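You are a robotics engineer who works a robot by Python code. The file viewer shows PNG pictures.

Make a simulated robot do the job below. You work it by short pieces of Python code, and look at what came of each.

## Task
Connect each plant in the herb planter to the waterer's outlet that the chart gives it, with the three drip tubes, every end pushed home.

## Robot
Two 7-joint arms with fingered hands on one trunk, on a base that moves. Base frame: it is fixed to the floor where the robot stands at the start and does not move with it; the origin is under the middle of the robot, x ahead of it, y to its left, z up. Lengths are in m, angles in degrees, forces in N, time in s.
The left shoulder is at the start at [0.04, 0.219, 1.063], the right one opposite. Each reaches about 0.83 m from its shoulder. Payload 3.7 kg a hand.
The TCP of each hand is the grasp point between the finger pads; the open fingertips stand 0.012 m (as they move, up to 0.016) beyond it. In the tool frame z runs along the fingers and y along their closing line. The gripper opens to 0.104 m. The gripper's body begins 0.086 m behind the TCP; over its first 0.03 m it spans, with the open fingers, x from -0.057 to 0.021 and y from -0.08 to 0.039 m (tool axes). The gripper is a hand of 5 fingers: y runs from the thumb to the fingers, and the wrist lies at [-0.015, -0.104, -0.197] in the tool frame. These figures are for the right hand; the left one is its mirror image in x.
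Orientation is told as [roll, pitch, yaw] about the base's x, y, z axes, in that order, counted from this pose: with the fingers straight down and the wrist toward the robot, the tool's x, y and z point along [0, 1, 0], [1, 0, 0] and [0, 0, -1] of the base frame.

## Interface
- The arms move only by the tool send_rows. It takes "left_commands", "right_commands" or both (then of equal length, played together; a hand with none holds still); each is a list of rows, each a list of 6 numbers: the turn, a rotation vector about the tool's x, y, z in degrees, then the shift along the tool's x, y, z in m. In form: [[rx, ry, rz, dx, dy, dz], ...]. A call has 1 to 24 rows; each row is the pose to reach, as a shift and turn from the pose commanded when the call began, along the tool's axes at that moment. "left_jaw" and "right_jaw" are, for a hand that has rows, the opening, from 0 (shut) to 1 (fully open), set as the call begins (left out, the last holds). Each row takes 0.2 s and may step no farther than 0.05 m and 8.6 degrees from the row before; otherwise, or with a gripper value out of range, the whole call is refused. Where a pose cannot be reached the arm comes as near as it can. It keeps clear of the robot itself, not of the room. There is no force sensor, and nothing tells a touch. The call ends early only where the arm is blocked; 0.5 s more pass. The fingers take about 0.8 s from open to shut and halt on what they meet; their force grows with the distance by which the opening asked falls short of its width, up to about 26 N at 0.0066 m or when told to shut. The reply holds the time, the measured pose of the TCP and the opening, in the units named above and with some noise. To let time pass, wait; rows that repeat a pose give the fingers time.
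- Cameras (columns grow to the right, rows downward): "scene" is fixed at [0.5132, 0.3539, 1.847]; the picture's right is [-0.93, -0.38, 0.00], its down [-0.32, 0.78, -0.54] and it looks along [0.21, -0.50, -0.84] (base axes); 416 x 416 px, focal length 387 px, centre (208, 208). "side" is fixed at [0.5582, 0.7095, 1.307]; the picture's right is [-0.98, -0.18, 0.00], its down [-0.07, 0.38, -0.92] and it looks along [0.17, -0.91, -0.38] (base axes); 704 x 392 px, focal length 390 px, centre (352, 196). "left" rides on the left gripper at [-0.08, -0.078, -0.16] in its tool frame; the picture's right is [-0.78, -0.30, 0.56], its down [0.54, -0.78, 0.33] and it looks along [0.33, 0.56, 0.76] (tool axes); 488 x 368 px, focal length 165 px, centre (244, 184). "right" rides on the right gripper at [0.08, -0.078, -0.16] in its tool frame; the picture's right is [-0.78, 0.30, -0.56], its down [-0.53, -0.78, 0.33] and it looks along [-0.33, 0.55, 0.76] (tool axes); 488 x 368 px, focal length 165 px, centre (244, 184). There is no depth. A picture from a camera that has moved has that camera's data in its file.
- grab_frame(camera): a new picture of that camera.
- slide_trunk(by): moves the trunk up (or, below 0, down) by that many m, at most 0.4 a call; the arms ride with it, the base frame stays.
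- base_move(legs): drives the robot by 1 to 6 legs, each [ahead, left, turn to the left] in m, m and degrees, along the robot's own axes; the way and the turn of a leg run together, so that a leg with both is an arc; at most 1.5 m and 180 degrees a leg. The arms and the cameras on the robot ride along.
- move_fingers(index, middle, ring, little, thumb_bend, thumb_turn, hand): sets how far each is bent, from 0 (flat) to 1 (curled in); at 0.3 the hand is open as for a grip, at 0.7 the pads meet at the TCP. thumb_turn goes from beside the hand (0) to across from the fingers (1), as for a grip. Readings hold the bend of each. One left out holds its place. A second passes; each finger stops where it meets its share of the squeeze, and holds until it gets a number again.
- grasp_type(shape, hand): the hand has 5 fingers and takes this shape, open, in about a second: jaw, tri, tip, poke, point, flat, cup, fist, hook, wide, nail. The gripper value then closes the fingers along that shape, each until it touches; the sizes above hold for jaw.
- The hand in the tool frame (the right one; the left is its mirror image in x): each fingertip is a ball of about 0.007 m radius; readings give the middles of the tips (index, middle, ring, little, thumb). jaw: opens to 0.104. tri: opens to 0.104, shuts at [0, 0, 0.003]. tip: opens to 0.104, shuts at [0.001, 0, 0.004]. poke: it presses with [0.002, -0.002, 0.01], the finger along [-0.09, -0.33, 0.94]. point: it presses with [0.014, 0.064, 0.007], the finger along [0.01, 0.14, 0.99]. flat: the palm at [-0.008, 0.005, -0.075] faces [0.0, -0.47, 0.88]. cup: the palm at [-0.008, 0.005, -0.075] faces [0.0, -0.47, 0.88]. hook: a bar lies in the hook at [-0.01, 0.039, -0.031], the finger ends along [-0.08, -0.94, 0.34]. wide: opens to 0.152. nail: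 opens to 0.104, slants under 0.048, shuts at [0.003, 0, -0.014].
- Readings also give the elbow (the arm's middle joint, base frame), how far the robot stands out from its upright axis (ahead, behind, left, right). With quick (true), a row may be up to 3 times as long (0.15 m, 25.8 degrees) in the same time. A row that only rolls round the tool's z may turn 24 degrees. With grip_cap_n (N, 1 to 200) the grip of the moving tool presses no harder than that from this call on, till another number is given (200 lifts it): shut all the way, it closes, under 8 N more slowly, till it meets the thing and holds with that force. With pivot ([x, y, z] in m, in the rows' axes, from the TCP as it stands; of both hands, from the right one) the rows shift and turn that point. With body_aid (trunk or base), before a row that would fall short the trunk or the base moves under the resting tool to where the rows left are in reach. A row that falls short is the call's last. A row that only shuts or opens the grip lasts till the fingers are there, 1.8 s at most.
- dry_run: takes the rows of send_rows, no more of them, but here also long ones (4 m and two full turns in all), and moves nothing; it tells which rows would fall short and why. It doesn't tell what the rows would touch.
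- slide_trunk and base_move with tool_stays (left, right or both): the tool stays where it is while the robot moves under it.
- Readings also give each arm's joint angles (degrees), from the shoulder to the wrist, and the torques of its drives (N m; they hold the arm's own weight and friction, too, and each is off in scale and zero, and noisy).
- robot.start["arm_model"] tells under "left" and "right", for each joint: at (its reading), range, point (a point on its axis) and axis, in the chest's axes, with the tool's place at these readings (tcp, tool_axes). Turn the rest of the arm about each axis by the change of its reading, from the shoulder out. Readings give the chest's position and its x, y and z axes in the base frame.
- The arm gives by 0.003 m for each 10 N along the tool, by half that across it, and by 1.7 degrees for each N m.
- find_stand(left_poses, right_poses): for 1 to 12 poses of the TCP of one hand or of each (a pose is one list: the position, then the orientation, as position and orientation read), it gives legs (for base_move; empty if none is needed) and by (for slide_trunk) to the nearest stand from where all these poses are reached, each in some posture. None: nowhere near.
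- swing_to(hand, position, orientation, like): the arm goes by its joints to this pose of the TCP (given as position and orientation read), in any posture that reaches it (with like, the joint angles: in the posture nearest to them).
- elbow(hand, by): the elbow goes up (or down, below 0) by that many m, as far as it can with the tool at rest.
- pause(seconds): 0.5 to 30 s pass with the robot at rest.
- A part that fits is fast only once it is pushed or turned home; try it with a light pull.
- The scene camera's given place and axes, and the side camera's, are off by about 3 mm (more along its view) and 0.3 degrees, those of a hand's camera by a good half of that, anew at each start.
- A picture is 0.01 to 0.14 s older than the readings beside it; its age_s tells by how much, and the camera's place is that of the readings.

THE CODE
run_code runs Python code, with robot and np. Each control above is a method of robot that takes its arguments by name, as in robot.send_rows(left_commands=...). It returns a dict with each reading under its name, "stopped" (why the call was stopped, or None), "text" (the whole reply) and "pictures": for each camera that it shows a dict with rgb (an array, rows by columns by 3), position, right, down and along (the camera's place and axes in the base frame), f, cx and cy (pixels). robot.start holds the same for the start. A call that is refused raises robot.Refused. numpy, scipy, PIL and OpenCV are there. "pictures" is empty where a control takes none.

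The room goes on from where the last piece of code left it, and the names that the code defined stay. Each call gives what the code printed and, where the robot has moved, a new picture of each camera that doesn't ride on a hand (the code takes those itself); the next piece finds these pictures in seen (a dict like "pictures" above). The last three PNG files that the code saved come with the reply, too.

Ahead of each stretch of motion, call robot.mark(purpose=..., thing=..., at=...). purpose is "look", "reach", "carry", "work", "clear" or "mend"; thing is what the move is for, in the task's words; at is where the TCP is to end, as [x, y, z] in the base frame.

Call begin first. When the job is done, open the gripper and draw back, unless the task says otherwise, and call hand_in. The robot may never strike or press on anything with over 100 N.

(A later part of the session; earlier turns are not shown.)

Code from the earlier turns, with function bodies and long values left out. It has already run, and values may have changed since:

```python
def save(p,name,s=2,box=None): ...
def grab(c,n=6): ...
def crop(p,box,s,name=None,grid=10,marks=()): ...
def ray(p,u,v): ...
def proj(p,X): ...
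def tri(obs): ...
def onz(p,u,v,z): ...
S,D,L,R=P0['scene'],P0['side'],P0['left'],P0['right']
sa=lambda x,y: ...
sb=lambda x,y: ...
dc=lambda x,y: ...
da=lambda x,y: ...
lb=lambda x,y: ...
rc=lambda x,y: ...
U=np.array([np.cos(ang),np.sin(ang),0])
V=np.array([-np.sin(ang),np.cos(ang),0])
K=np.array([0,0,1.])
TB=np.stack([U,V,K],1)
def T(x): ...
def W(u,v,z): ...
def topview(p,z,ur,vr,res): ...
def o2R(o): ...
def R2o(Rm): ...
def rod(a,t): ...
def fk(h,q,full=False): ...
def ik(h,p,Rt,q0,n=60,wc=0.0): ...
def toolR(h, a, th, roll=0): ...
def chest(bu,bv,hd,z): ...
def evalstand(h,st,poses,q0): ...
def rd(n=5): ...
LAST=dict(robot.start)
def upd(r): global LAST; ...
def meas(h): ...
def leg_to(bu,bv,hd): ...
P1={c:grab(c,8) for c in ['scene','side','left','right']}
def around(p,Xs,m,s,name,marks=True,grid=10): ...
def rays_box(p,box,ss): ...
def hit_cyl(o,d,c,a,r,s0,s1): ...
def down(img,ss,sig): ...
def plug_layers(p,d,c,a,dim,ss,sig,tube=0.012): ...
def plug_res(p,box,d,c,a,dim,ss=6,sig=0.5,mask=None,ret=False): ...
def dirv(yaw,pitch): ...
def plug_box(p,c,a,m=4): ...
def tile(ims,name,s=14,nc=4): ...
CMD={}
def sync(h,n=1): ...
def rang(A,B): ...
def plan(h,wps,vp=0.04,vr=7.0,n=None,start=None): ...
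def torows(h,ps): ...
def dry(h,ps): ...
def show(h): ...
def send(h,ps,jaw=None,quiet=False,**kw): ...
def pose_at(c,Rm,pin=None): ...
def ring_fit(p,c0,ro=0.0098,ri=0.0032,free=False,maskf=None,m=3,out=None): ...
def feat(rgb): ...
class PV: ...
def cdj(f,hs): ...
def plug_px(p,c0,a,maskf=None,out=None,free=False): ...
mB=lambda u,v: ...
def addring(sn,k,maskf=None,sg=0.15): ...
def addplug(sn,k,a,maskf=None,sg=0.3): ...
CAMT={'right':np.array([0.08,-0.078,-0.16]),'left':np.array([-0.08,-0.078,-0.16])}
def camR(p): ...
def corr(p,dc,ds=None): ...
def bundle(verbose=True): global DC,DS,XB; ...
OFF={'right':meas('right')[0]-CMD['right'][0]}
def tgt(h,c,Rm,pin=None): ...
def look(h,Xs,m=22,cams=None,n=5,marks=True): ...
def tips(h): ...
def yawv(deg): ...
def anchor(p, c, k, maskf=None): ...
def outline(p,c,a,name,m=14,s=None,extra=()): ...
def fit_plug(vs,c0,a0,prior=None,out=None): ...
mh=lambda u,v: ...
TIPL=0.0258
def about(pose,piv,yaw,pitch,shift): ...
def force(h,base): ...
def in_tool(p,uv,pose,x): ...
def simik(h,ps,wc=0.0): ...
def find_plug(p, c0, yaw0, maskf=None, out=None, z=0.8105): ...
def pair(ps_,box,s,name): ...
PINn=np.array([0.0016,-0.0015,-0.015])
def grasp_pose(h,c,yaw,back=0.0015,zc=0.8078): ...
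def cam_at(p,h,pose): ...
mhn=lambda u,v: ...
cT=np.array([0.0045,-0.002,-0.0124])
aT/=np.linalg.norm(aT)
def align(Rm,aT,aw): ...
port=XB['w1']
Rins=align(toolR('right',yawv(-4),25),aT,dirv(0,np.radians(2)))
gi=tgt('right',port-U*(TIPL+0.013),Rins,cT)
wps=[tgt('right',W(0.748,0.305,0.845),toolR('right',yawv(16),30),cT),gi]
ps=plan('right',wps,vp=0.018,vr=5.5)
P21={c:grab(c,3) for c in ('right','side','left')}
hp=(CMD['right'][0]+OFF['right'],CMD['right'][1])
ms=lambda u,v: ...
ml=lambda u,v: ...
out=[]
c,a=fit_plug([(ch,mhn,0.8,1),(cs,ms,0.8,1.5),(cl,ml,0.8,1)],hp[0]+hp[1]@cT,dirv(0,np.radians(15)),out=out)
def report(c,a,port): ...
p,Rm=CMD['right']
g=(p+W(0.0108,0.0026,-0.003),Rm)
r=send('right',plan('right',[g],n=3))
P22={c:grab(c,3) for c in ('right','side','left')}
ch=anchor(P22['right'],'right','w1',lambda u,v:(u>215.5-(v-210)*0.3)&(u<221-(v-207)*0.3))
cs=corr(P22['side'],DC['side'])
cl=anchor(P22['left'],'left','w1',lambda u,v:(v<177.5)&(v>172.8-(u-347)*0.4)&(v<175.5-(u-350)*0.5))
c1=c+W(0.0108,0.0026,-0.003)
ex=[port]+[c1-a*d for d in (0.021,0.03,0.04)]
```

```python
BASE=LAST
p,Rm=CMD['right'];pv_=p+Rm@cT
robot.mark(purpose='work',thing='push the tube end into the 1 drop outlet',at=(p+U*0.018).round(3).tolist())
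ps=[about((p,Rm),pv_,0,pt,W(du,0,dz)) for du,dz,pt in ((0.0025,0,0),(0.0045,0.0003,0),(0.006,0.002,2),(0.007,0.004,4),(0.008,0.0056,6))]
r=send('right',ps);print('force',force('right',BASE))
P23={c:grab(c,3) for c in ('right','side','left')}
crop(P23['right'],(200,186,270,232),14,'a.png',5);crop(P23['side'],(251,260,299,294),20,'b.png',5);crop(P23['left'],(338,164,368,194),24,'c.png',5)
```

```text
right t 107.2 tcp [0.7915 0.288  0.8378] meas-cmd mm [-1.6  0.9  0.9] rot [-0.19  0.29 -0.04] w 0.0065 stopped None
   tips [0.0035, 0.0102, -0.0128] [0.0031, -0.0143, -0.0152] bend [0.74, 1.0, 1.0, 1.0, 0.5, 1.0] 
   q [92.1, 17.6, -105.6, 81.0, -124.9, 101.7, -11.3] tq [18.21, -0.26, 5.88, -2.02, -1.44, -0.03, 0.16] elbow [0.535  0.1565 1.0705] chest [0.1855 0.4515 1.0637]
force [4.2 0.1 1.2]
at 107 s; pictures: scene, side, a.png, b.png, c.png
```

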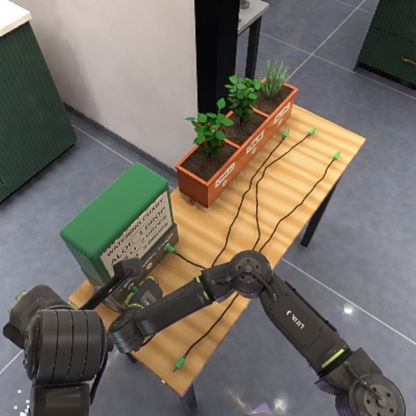

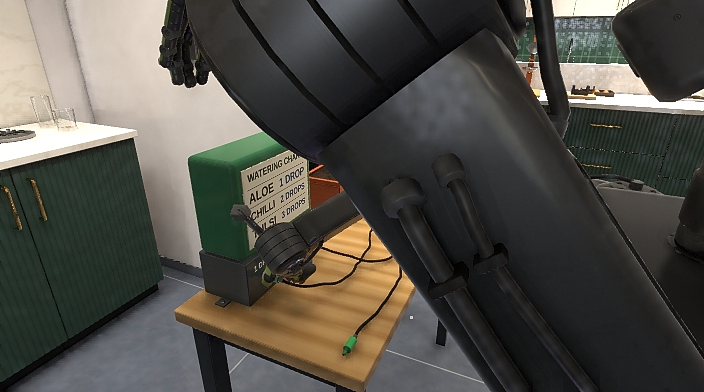

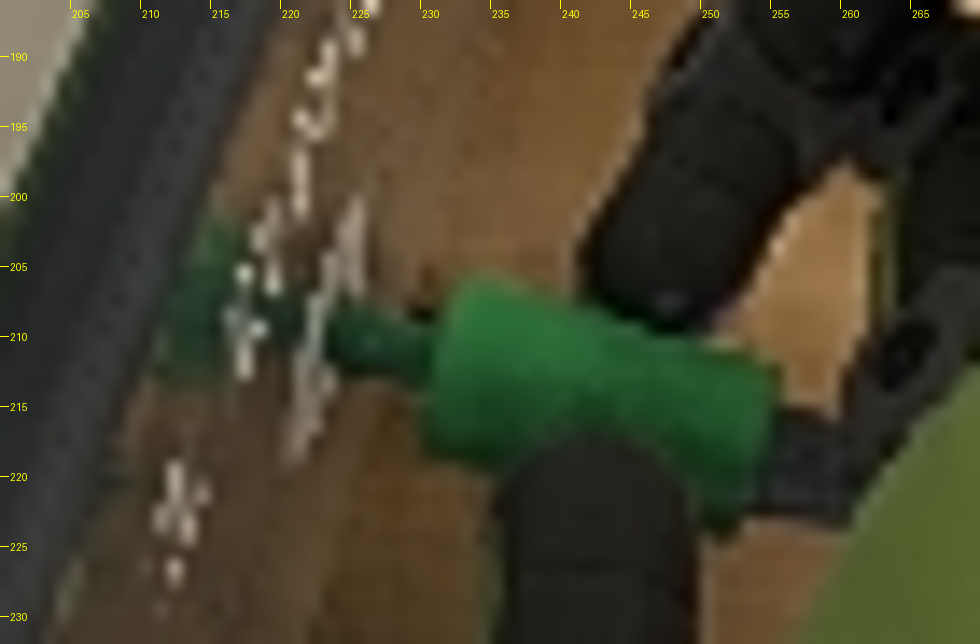

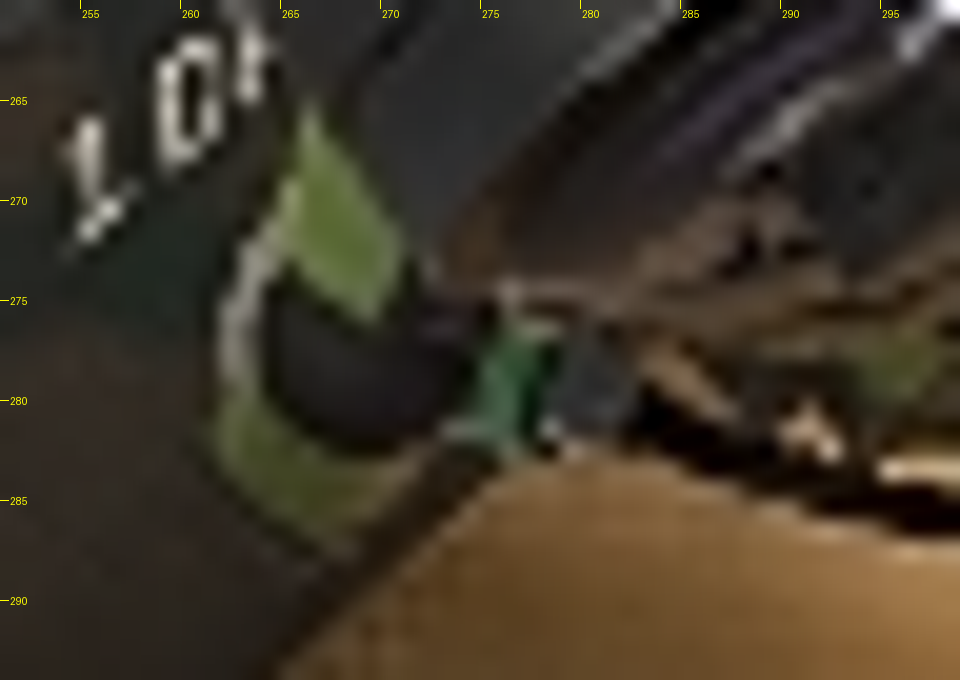

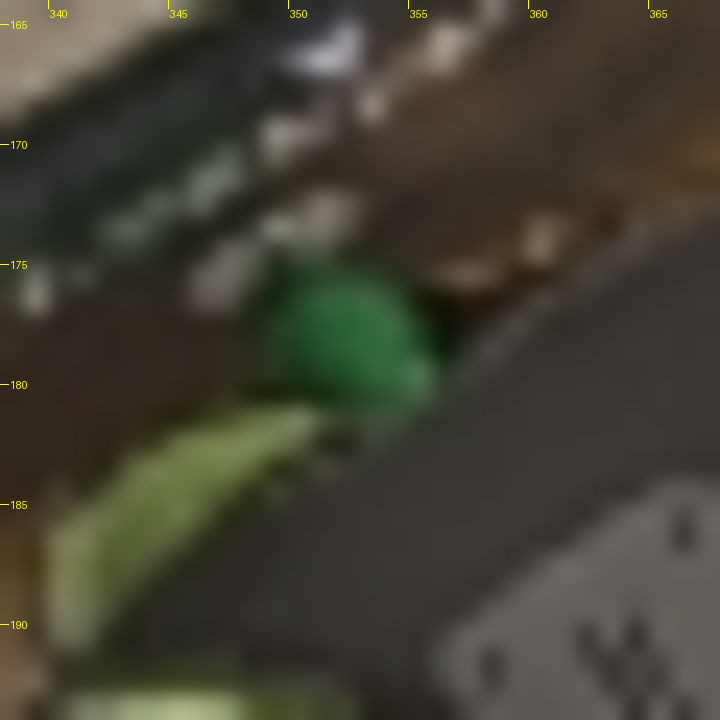

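```python
p,Rm=CMD['right']
r=send('right',[(p+U*d,Rm) for d in (0.002,0.005,0.008,0.011,0.0135,0.0155)],grip_cap_n=200);print('force',force('right',BASE))
P24={c:grab(c,3) for c in ('right','side','left')}
crop(P24['right'],(200,186,270,262),13,'a.png',5);crop(P24['side'],(251,260,299,294),20,'b.png',5);crop(P24['left'],(338,164,368,194),24,'c.png',5)
```

```text
right t 108.6 tcp [0.8029 0.2867 0.8373] meas-cmd mm [-5.7 -0.4  0.4] rot [-0.18  0.39  0.06] w 0.0065 stopped None
   tips [0.0033, 0.0111, -0.012] [0.0008, -0.0132, -0.016] bend [0.74, 1.0, 1.0, 1.0, 0.5, 1.0] 
   q [91.8, 16.2, -105.8, 76.6, -125.1, 99.9, -13.6] tq [19.52, -0.17, 5.95, -3.5, -2.47, -1.22, 0.27] elbow [0.5338 0.1636 1.068 ] chest [0.1829 0.4522 1.0648]
force [12.8  0.6 -0.8]
at 109 s; pictures: scene, side, a.png, b.png, c.png
```

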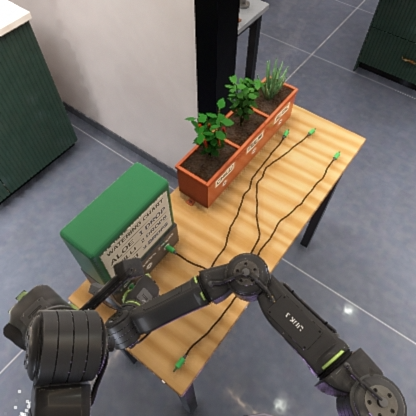

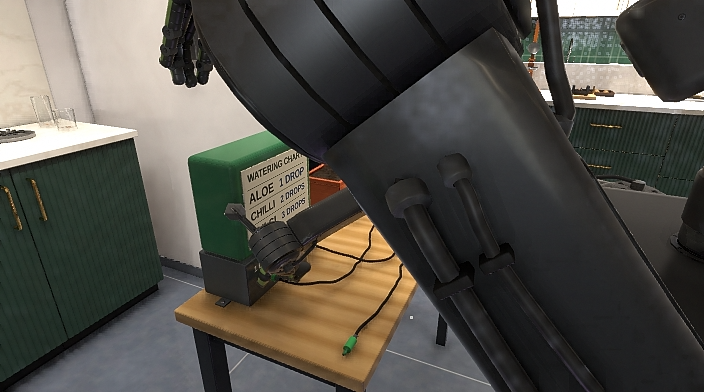

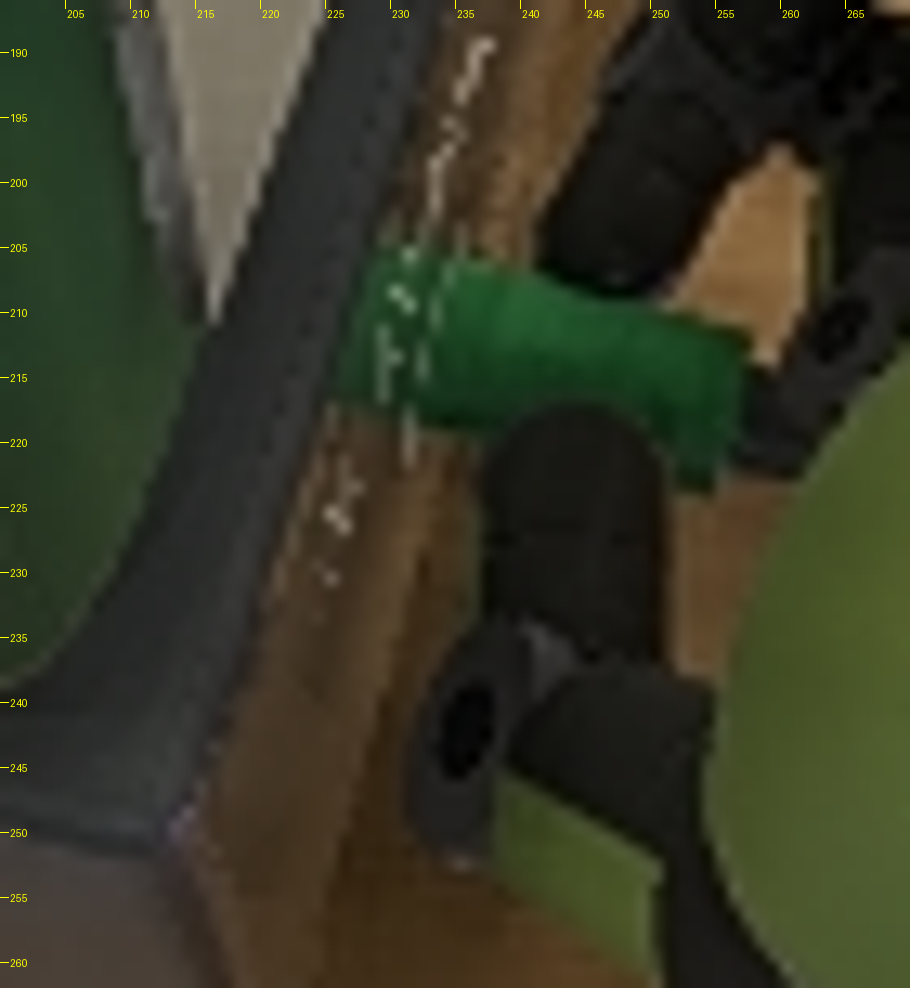

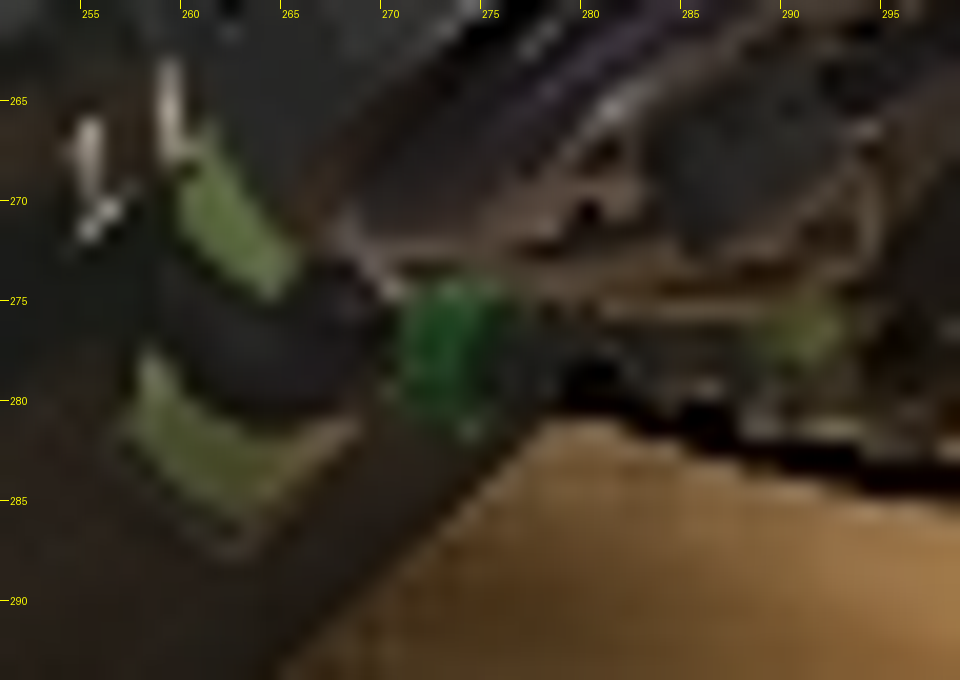

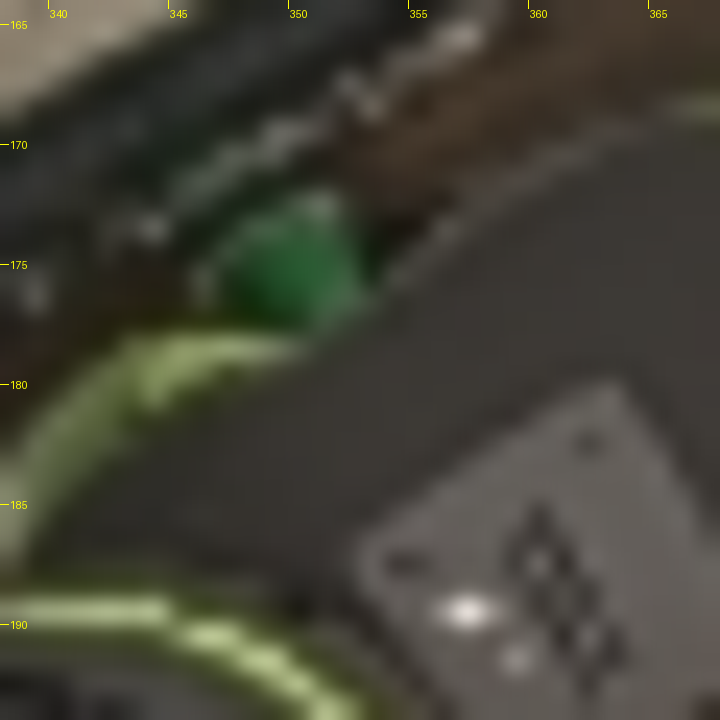

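```python
p,Rm=CMD['right']
robot.mark(purpose='work',thing='press and light pull on the tube end in the 1 drop outlet',at=(p-U*0.009).round(3).tolist())
r=send('right',[(p+U*d,Rm) for d in (0.002,0.002,-0.002,-0.006,-0.0095)]);print('force',force('right',BASE))
pb=grab('right',3);crop(pb,(200,186,270,232),14,'a.png',5)
```

```text
right t 110.1 tcp [0.7999 0.2867 0.8363] meas-cmd mm [ 0.8 -0.4 -0.6] rot [-0.2   0.09  0.36] w 0.0052 stopped None
   tips [0.0036, 0.0098, -0.012] [0.003, -0.0129, -0.0144] bend [0.74, 1.0, 1.0, 1.0, 0.5, 1.0] 
   q [92.0, 17.0, -105.7, 78.9, -125.3, 100.6, -12.3] tq [17.3, -0.21, 5.81, 0.1, -0.1, 0.89, -0.01] elbow [0.5361 0.1616 1.0718] chest [0.188  0.4518 1.0643]
force [-5.1  0.7  2.8]
at 110 s; pictures: scene, side, a.png
```

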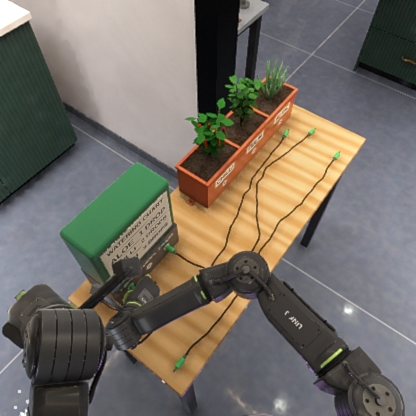

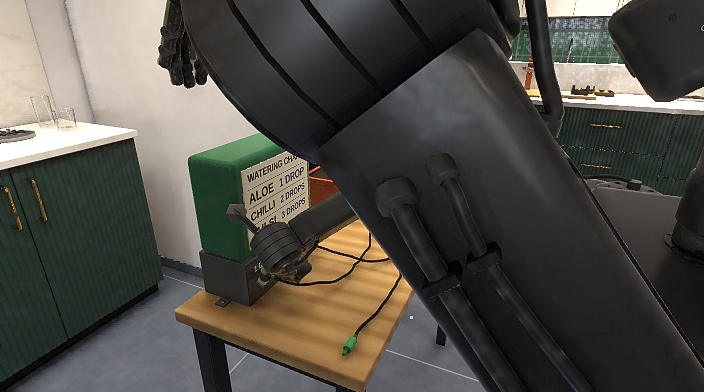

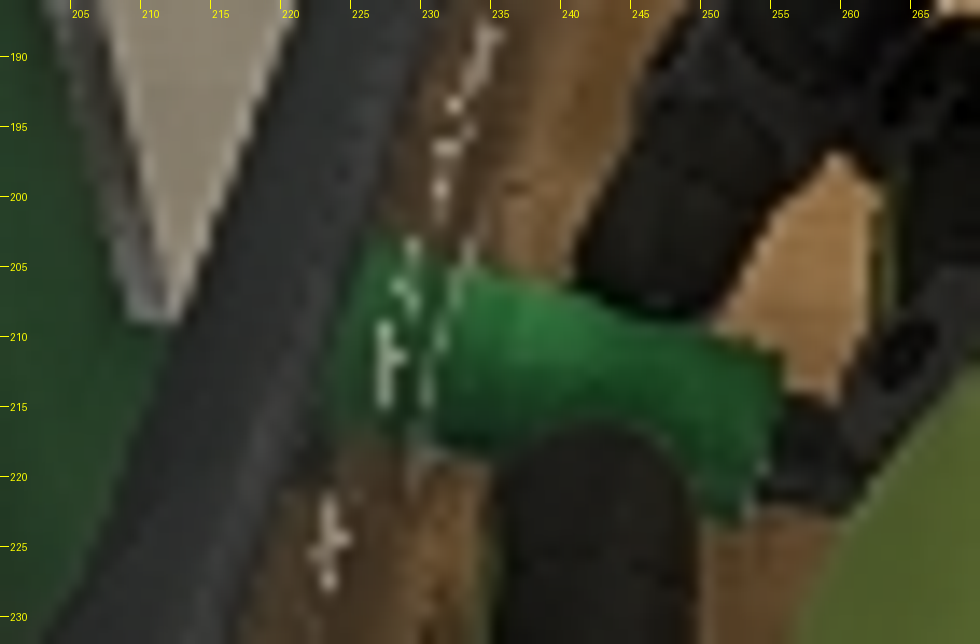

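```python
sd_=corr(grab('side',4),DC['side'])
cC,yC,e=find_plug(sd_,XB['C_l'],90);print(T(cC),yC,e)
TH=33;OFF['right']=W(-0.0007,0.0007,0.0008)
p,Rm=CMD['right']
g=grasp_pose('right',cC,yC)
wps=[(p+W(-0.012,0,0.035),Rm),tgt('right',W(0.69,0.315,0.89),toolR('right',yawv(42),TH),PINn),(g[0]+K*0.03,g[1])]
ps=[(p+U*0.002,Rm)]*2+plan('right',wps,vp=0.03,vr=7)
r=dry('right',ps)
if 'every row is in reach' in r['text']:
    robot.mark(purpose='reach',thing='front drip tube, waterer end',at=g[0].round(3).tolist())
    r=send('right',ps,jaw=0.27)
    P25=look('right',tips('right')+[cC],m=28,cams=['right','side'])
```

```text
[0.5852 0.3533 0.8098] 90.25206822646216 3.4104150650068616
20 rows; every row is in reach
right fingertips at the last pose, as now bent (base frame): [[0.668, 0.191, 0.836], [0.647, 0.16, 0.869], [0.64, 0.144, 0.865], [0.635, 0.132, 0.862], [0.645, 0.195, 0.838]]
right t 114.4 tcp [0.5859 0.3595 0.8226] meas-cmd mm [-1.5  1.5 -0.9] rot [-0.1  -0.3   0.15] w 0.0283 stopped None
   tips [0.0021, 0.0226, -0.0132] [0.0022, -0.0215, -0.0141] bend [0.7, 0.93, 0.95, 0.96, 0.5, 1.0] 
   q [97.3, 58.9, -117.5, 135.8, -149.7, 43.4, -64.4] tq [10.54, -0.32, 5.21, 0.72, -0.44, -0.49, -0.03] elbow [ 0.4043 -0.0298  1.0693] chest [0.1857 0.4516 1.0603]
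a.png (202, 159, 286, 266) 10.280373831775702
b.png (309, 301, 389, 372) 13.75
at 114 s; pictures: scene, side, a.png, b.png
```

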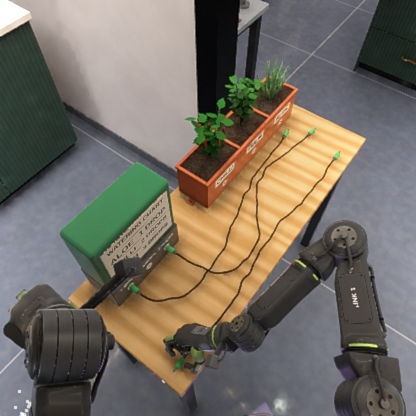

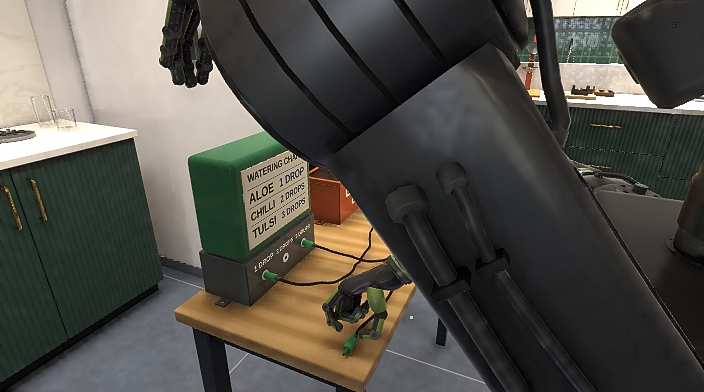

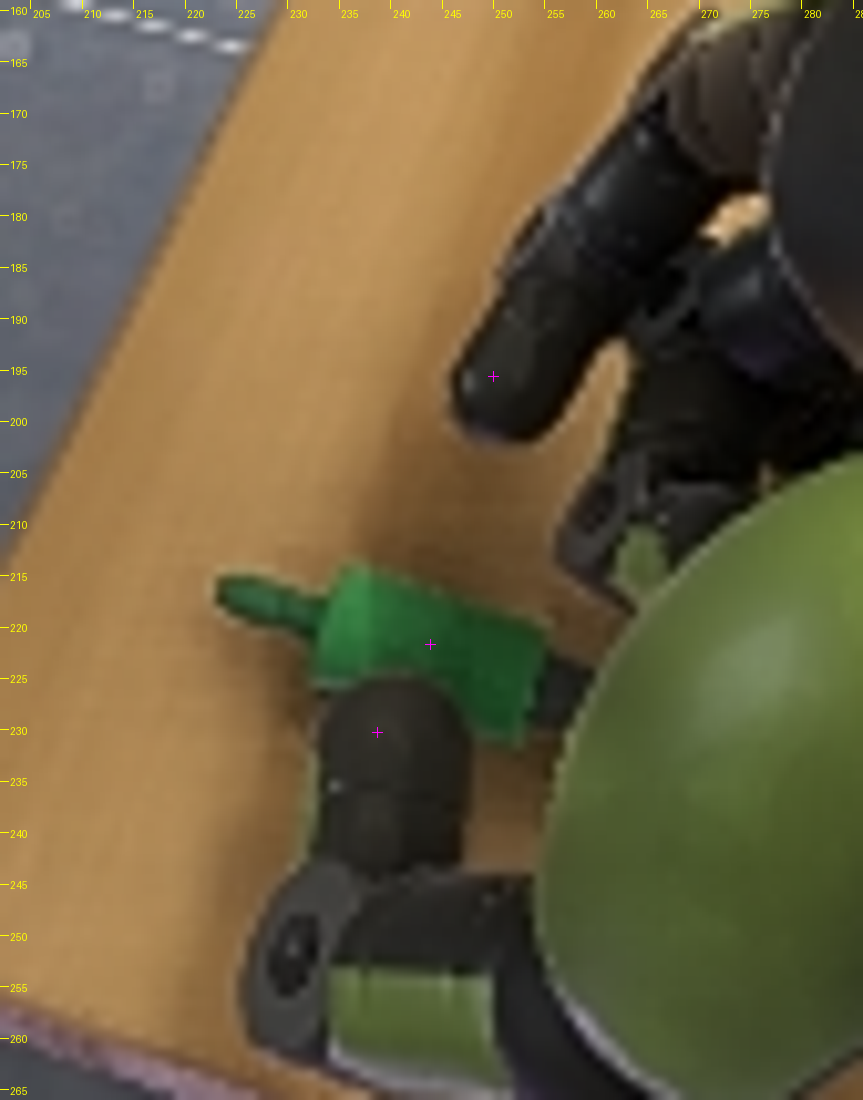

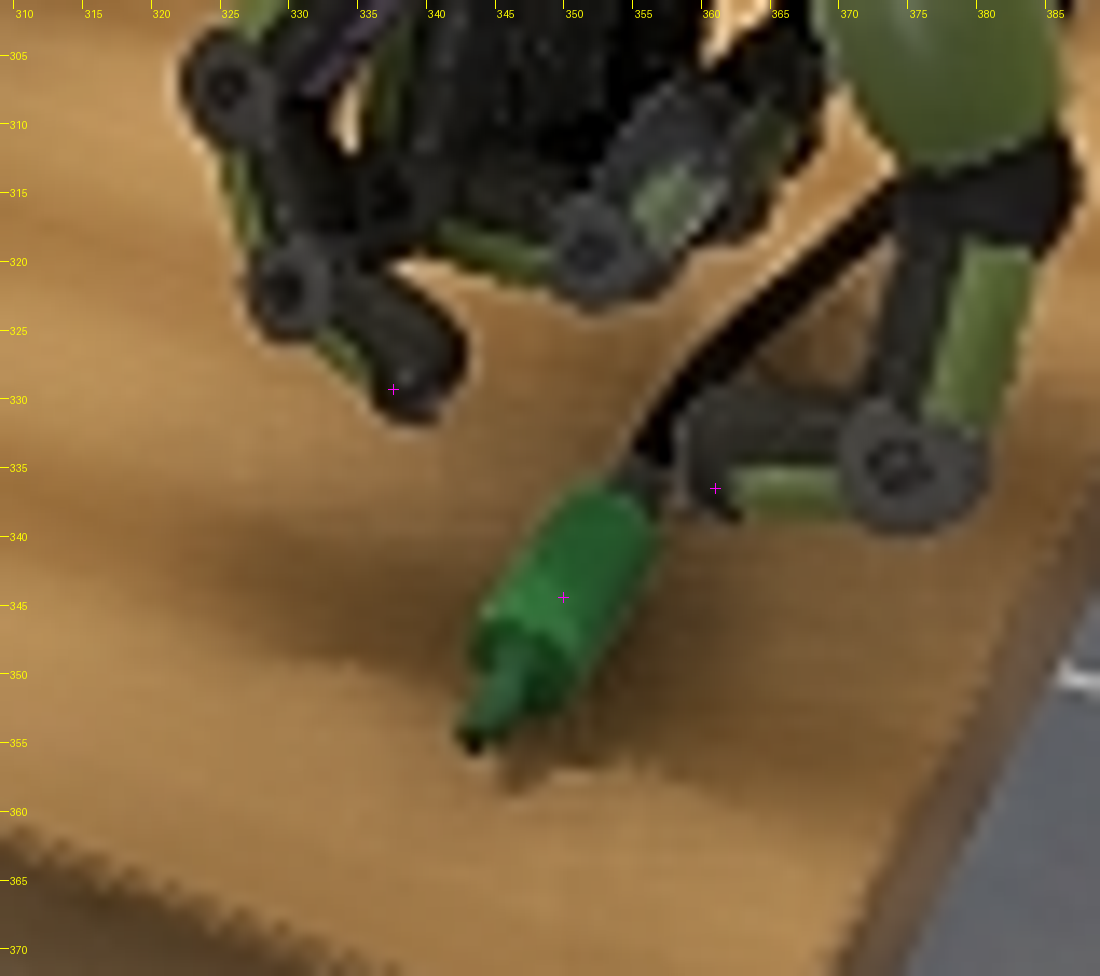

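```python
g=grasp_pose('right',cC,yC,back=0.002,zc=0.8075);BASE=LAST
r=send('right',plan('right',[g],n=4));print('force',force('right',BASE))
r=send('right',[g],jaw=0,grip_cap_n=5)
pa=grab('right',2)
robot.mark(purpose='carry',thing='front drip tube end to the 2 drops outlet',at=(XB['w2']-U*0.03).round(3).tolist())
r=send('right',[(g[0]+K*d,g[1]) for d in (0.003,0.010,0.018,0.026)],grip_cap_n=18)
pb=grab('right',3);sb_=grab('side',3)
pair((pa,pb),(212,190,272,240),12,'a.png');around(corr(sb_,DC['side']),tips('right'),25,None,'b.png')
```

```text
right t 115.7 tcp [0.5877 0.358  0.7956] meas-cmd mm [0.3 0.6 2.4] rot [-0.1  -0.3   0.15] w 0.0283 stopped None
   tips [0.0021, 0.0226, -0.0132] [0.0022, -0.0215, -0.0141] bend [0.7, 0.94, 0.95, 0.96, 0.5, 1.0] 
   q [91.2, 58.2, -117.2, 133.5, -156.6, 42.6, -62.3] tq [9.14, -0.71, 3.88, 1.39, -0.07, -0.19, -0.09] elbow [ 0.4098 -0.0271  1.0569] chest [0.1854 0.4517 1.0603]
force [-2.4 -1.8 -1.6]
right t 117.1 tcp [0.5885 0.3581 0.7952] meas-cmd mm [1.1 0.7 2. ] rot [-0.1  -0.4   0.25] w 0.0085 stopped None
   tips [0.0034, 0.0098, -0.0129] [0.003, -0.015, -0.0152] bend [0.74, 0.95, 0.96, 0.98, 0.5, 1.0] 
   q [91.1, 58.2, -117.2, 133.5, -156.6, 42.5, -62.3] tq [8.67, -0.53, 4.33, 1.92, -0.3, -0.23, 0.01] elbow [ 0.4098 -0.0271  1.0569] chest [0.1857 0.4518 1.0602]
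right t 118.4 tcp [0.587  0.3581 0.8201] meas-cmd mm [-0.4  0.7  0.9] rot [ 0.   -0.1   0.05] w 0.0078 stopped None
   tips [0.0034, 0.0098, -0.0129] [0.0025, -0.0139, -0.0145] bend [0.74, 1.0, 1.0, 1.0, 0.5, 1.0] 
   q [95.8, 59.4, -116.6, 135.5, -150.0, 43.3, -65.1] tq [10.37, -0.1, 5.31, 0.87, -0.42, -0.54, -0.03] elbow [ 0.4057 -0.0304  1.0697] chest [0.1856 0.4517 1.0603]
b.png (318, 307, 381, 360) 17.46031746031746
at 119 s; pictures: scene, side, a.png, b.png
```

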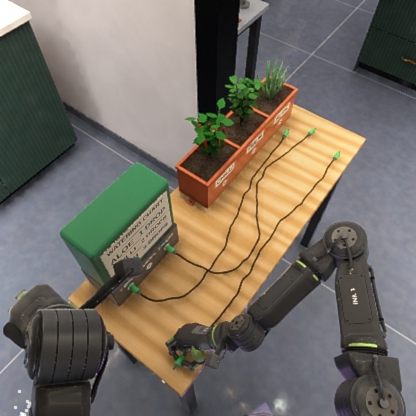

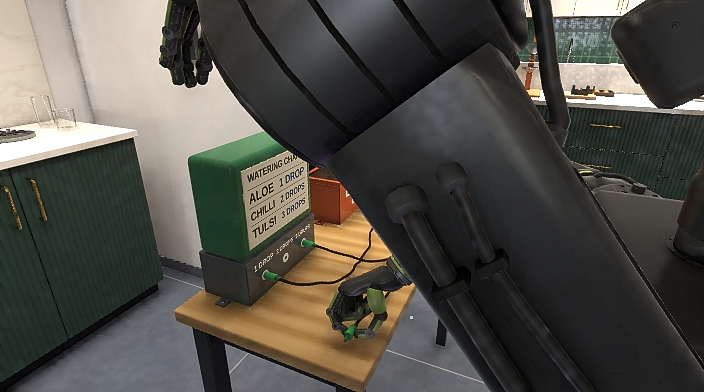

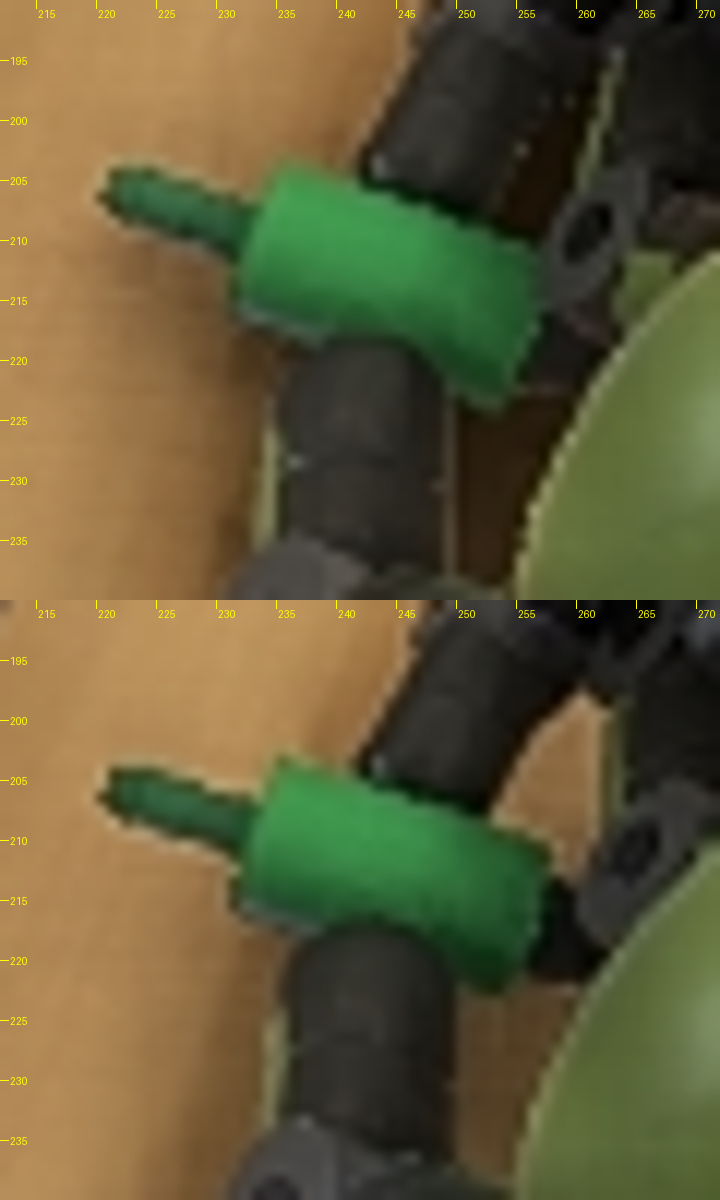

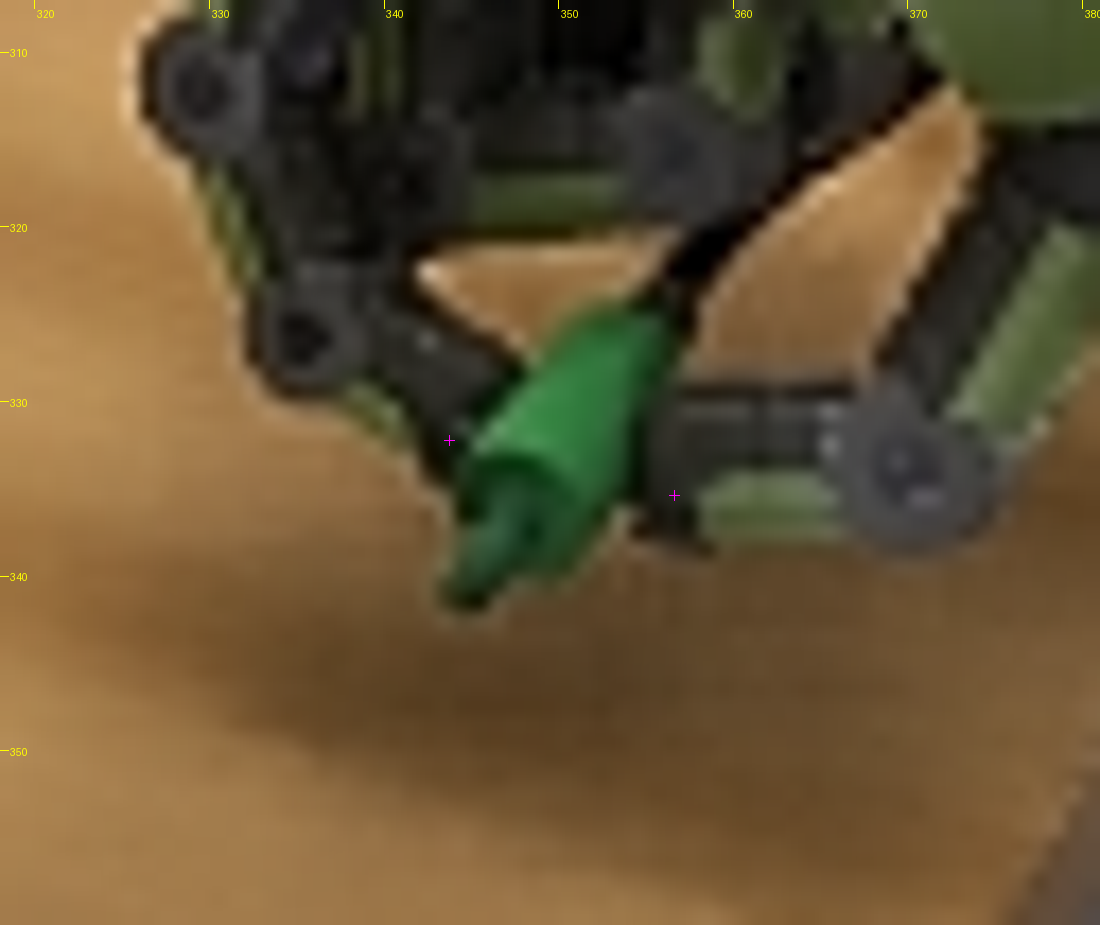

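```python
port=XB['w2']
Rins=toolR('right',yawv(-1),33)
gi=tgt('right',port-U*(TIPL+0.011)+W(0,0.001,-0.003),Rins,cT)
wps=[tgt('right',W(0.635,0.295,0.848),toolR('right',yawv(66),33),cT),tgt('right',W(0.70,0.228,0.858),toolR('right',yawv(24),33),cT),tgt('right',W(0.75,0.213,0.849),toolR('right',yawv(2),33),cT),gi]
ps=plan('right',wps,vp=0.025,vr=6.0)
r=dry('right',ps)
if 'every row is in reach' in r['text']:
    r=send('right',ps)
    P26=look('right',[port,port-U*0.05],m=14,n=3,marks=False)
```

```text
18 rows; every row is in reach
right fingertips at the last pose, as now bent (base frame): [[0.797, -0.002, 0.845], [0.767, 0.019, 0.876], [0.751, 0.026, 0.874], [0.739, 0.03, 0.872], [0.803, 0.021, 0.847]]
right t 122.7 tcp [0.7757 0.2107 0.8317] meas-cmd mm [-1.3  0.3 -0.2] rot [0.1 0.1 0.2] w 0.0078 stopped None
   tips [0.0034, 0.0098, -0.0129] [0.0025, -0.0139, -0.0145] bend [0.74, 1.0, 1.0, 1.0, 0.5, 1.0] 
   q [90.1, 33.2, -103.1, 94.2, -133.4, 99.7, -15.2] tq [15.47, 0.54, 5.62, -0.07, -0.75, 0.28, 0.05] elbow [0.501  0.0775 1.0597] chest [0.1857 0.4511 1.0612]
a.png (193, 184, 273, 233) 13.75
b.png (271, 243, 319, 276) 22.916666666666668
c.png (359, 147, 400, 187) 26.829268292682926
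at 127 s; pictures: scene, side, a.png, b.png, c.png
```

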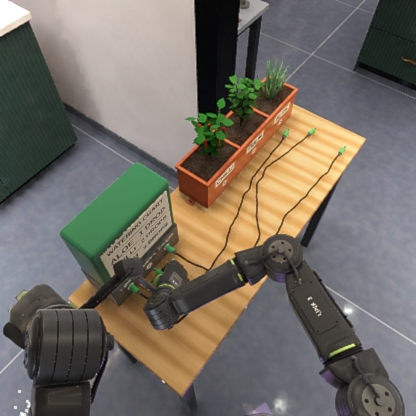

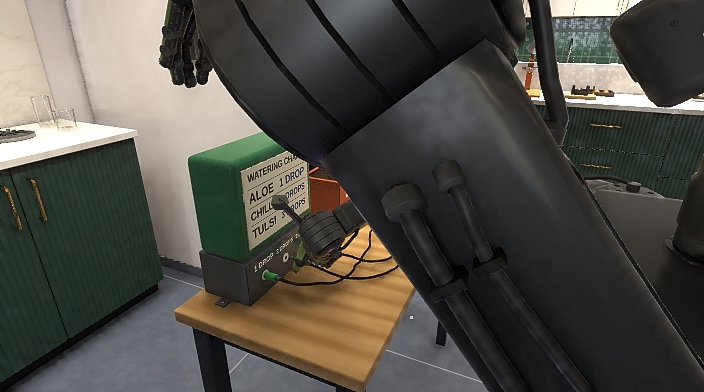

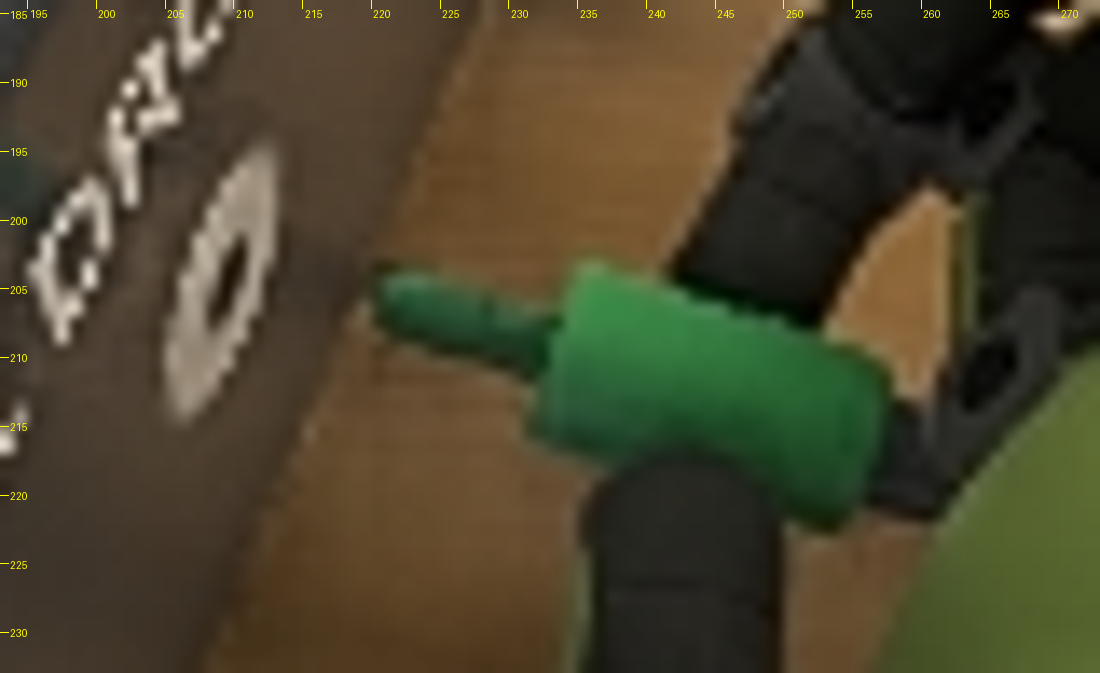

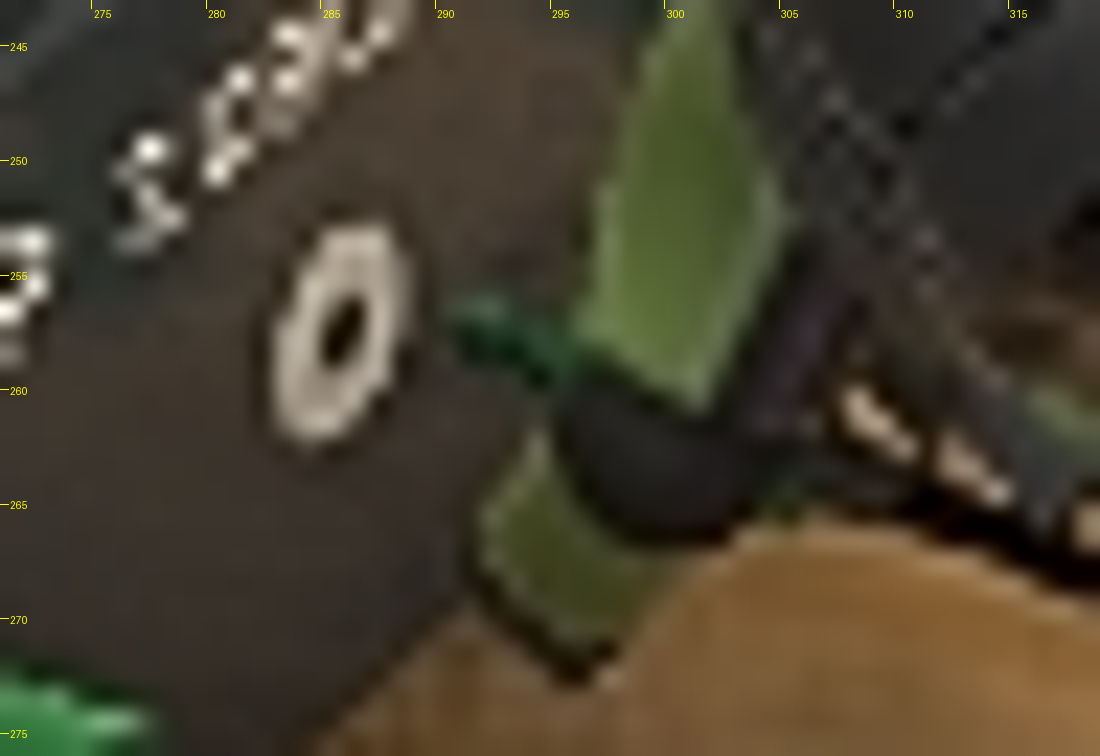

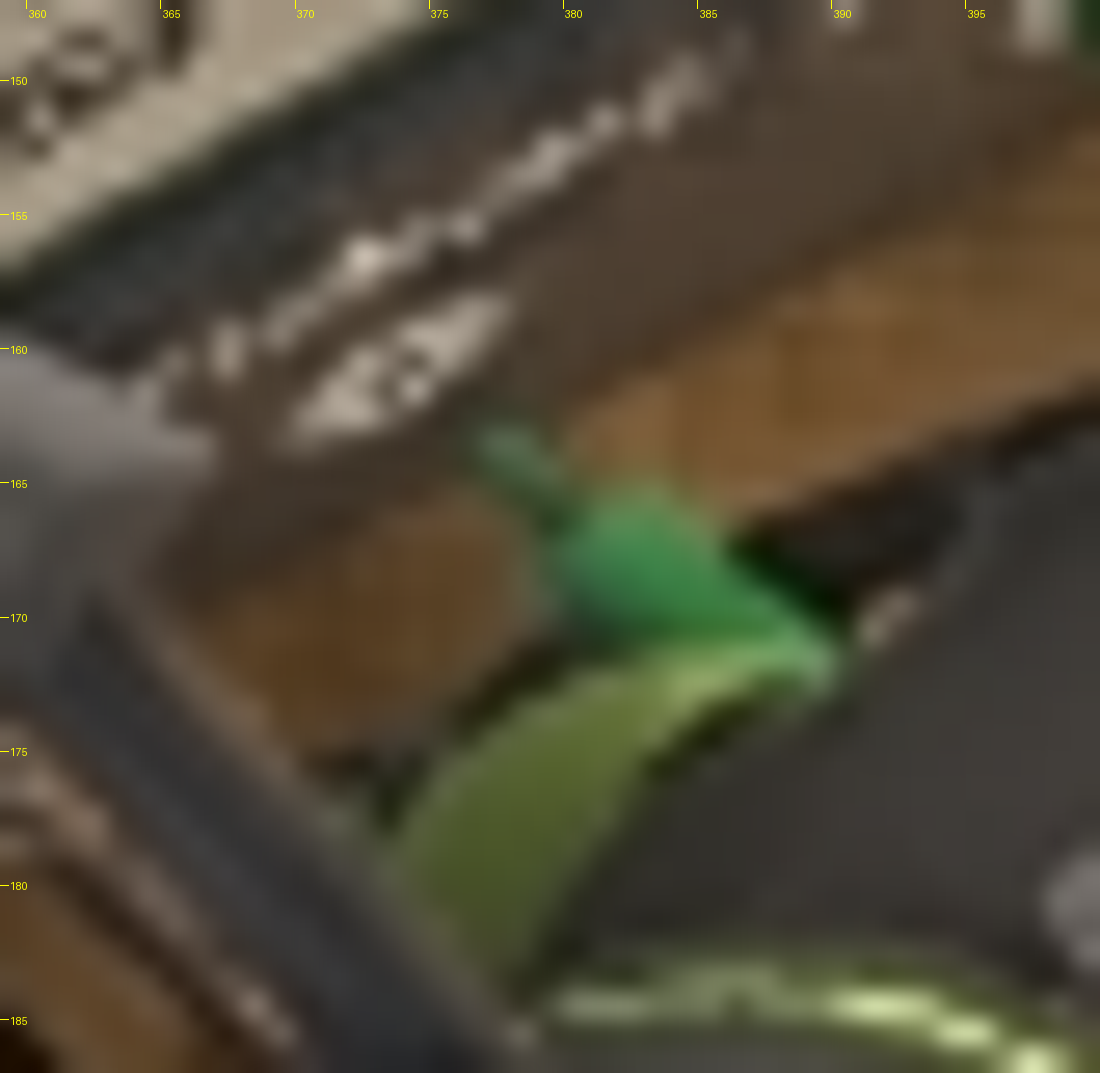

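```python
P27={c:grab(c,3) for c in ('right','side','left')}
hp=(CMD['right'][0]+OFF['right'],CMD['right'][1])
ch=anchor(P27['right'],'right','w2',lambda u,v:u>204-(v-212)*0.25);cs=anchor(P27['side'],'side','w2',lambda u,v:u<289.5);cl=anchor(P27['left'],'left','w2',lambda u,v:(v<165-(u-372)*0.5)&(v>160-(u-370)*0.5))
ms=lambda u,v:((u>289.5)&(u<295.5)&(v<261.5))
ml=lambda u,v:(v<170)&(u>375.5)
c,a=fit_plug([(ch,mhn,0.8,1),(cs,ms,0.8,2),(cl,ml,0.8,1)],hp[0]+hp[1]@cT,dirv(0,np.radians(10)))
report(c,a,port)
tp,e=tri([(ch,220.0,205.4),(cs,290.4,256.7)]);print('tip by hand',np.round((tp-port)@TB*1e3,1),e)
ex=[port]+[c-a*d for d in (0.021,0.03,0.04)]
outline(ch,c,a,'a.png',extra=ex);outline(cs,c,a,'b.png',m=10,extra=ex);outline(cl,c,a,'c.png',m=8,extra=ex)
```

```text
right ring px [209.49 204.57] shift mm [-1.6 -2.1  1.2] rms 12.8
side ring px [285.89 257.51] shift mm [-0.1 -0.1  0.1] rms 9.5
left ring px [373.83 160.89] shift mm [-1.2  0.8 -0.5] rms 8.2
fit [-0.78 -3.4   1.67  7.73  7.16] sd [0.1  0.2  0.38 0.38 0.59]
centre rel [-37.6  -2.4  -1.3] tip rel [-13.2   0.9   6.3] yaw 7.7 pitch 17.2
tip by hand [-12.6   0.1   5.4] [array([-0.17,  0.06]), array([ 0.09, -0.02])]
at 127 s; pictures: a.png, b.png, c.png
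```

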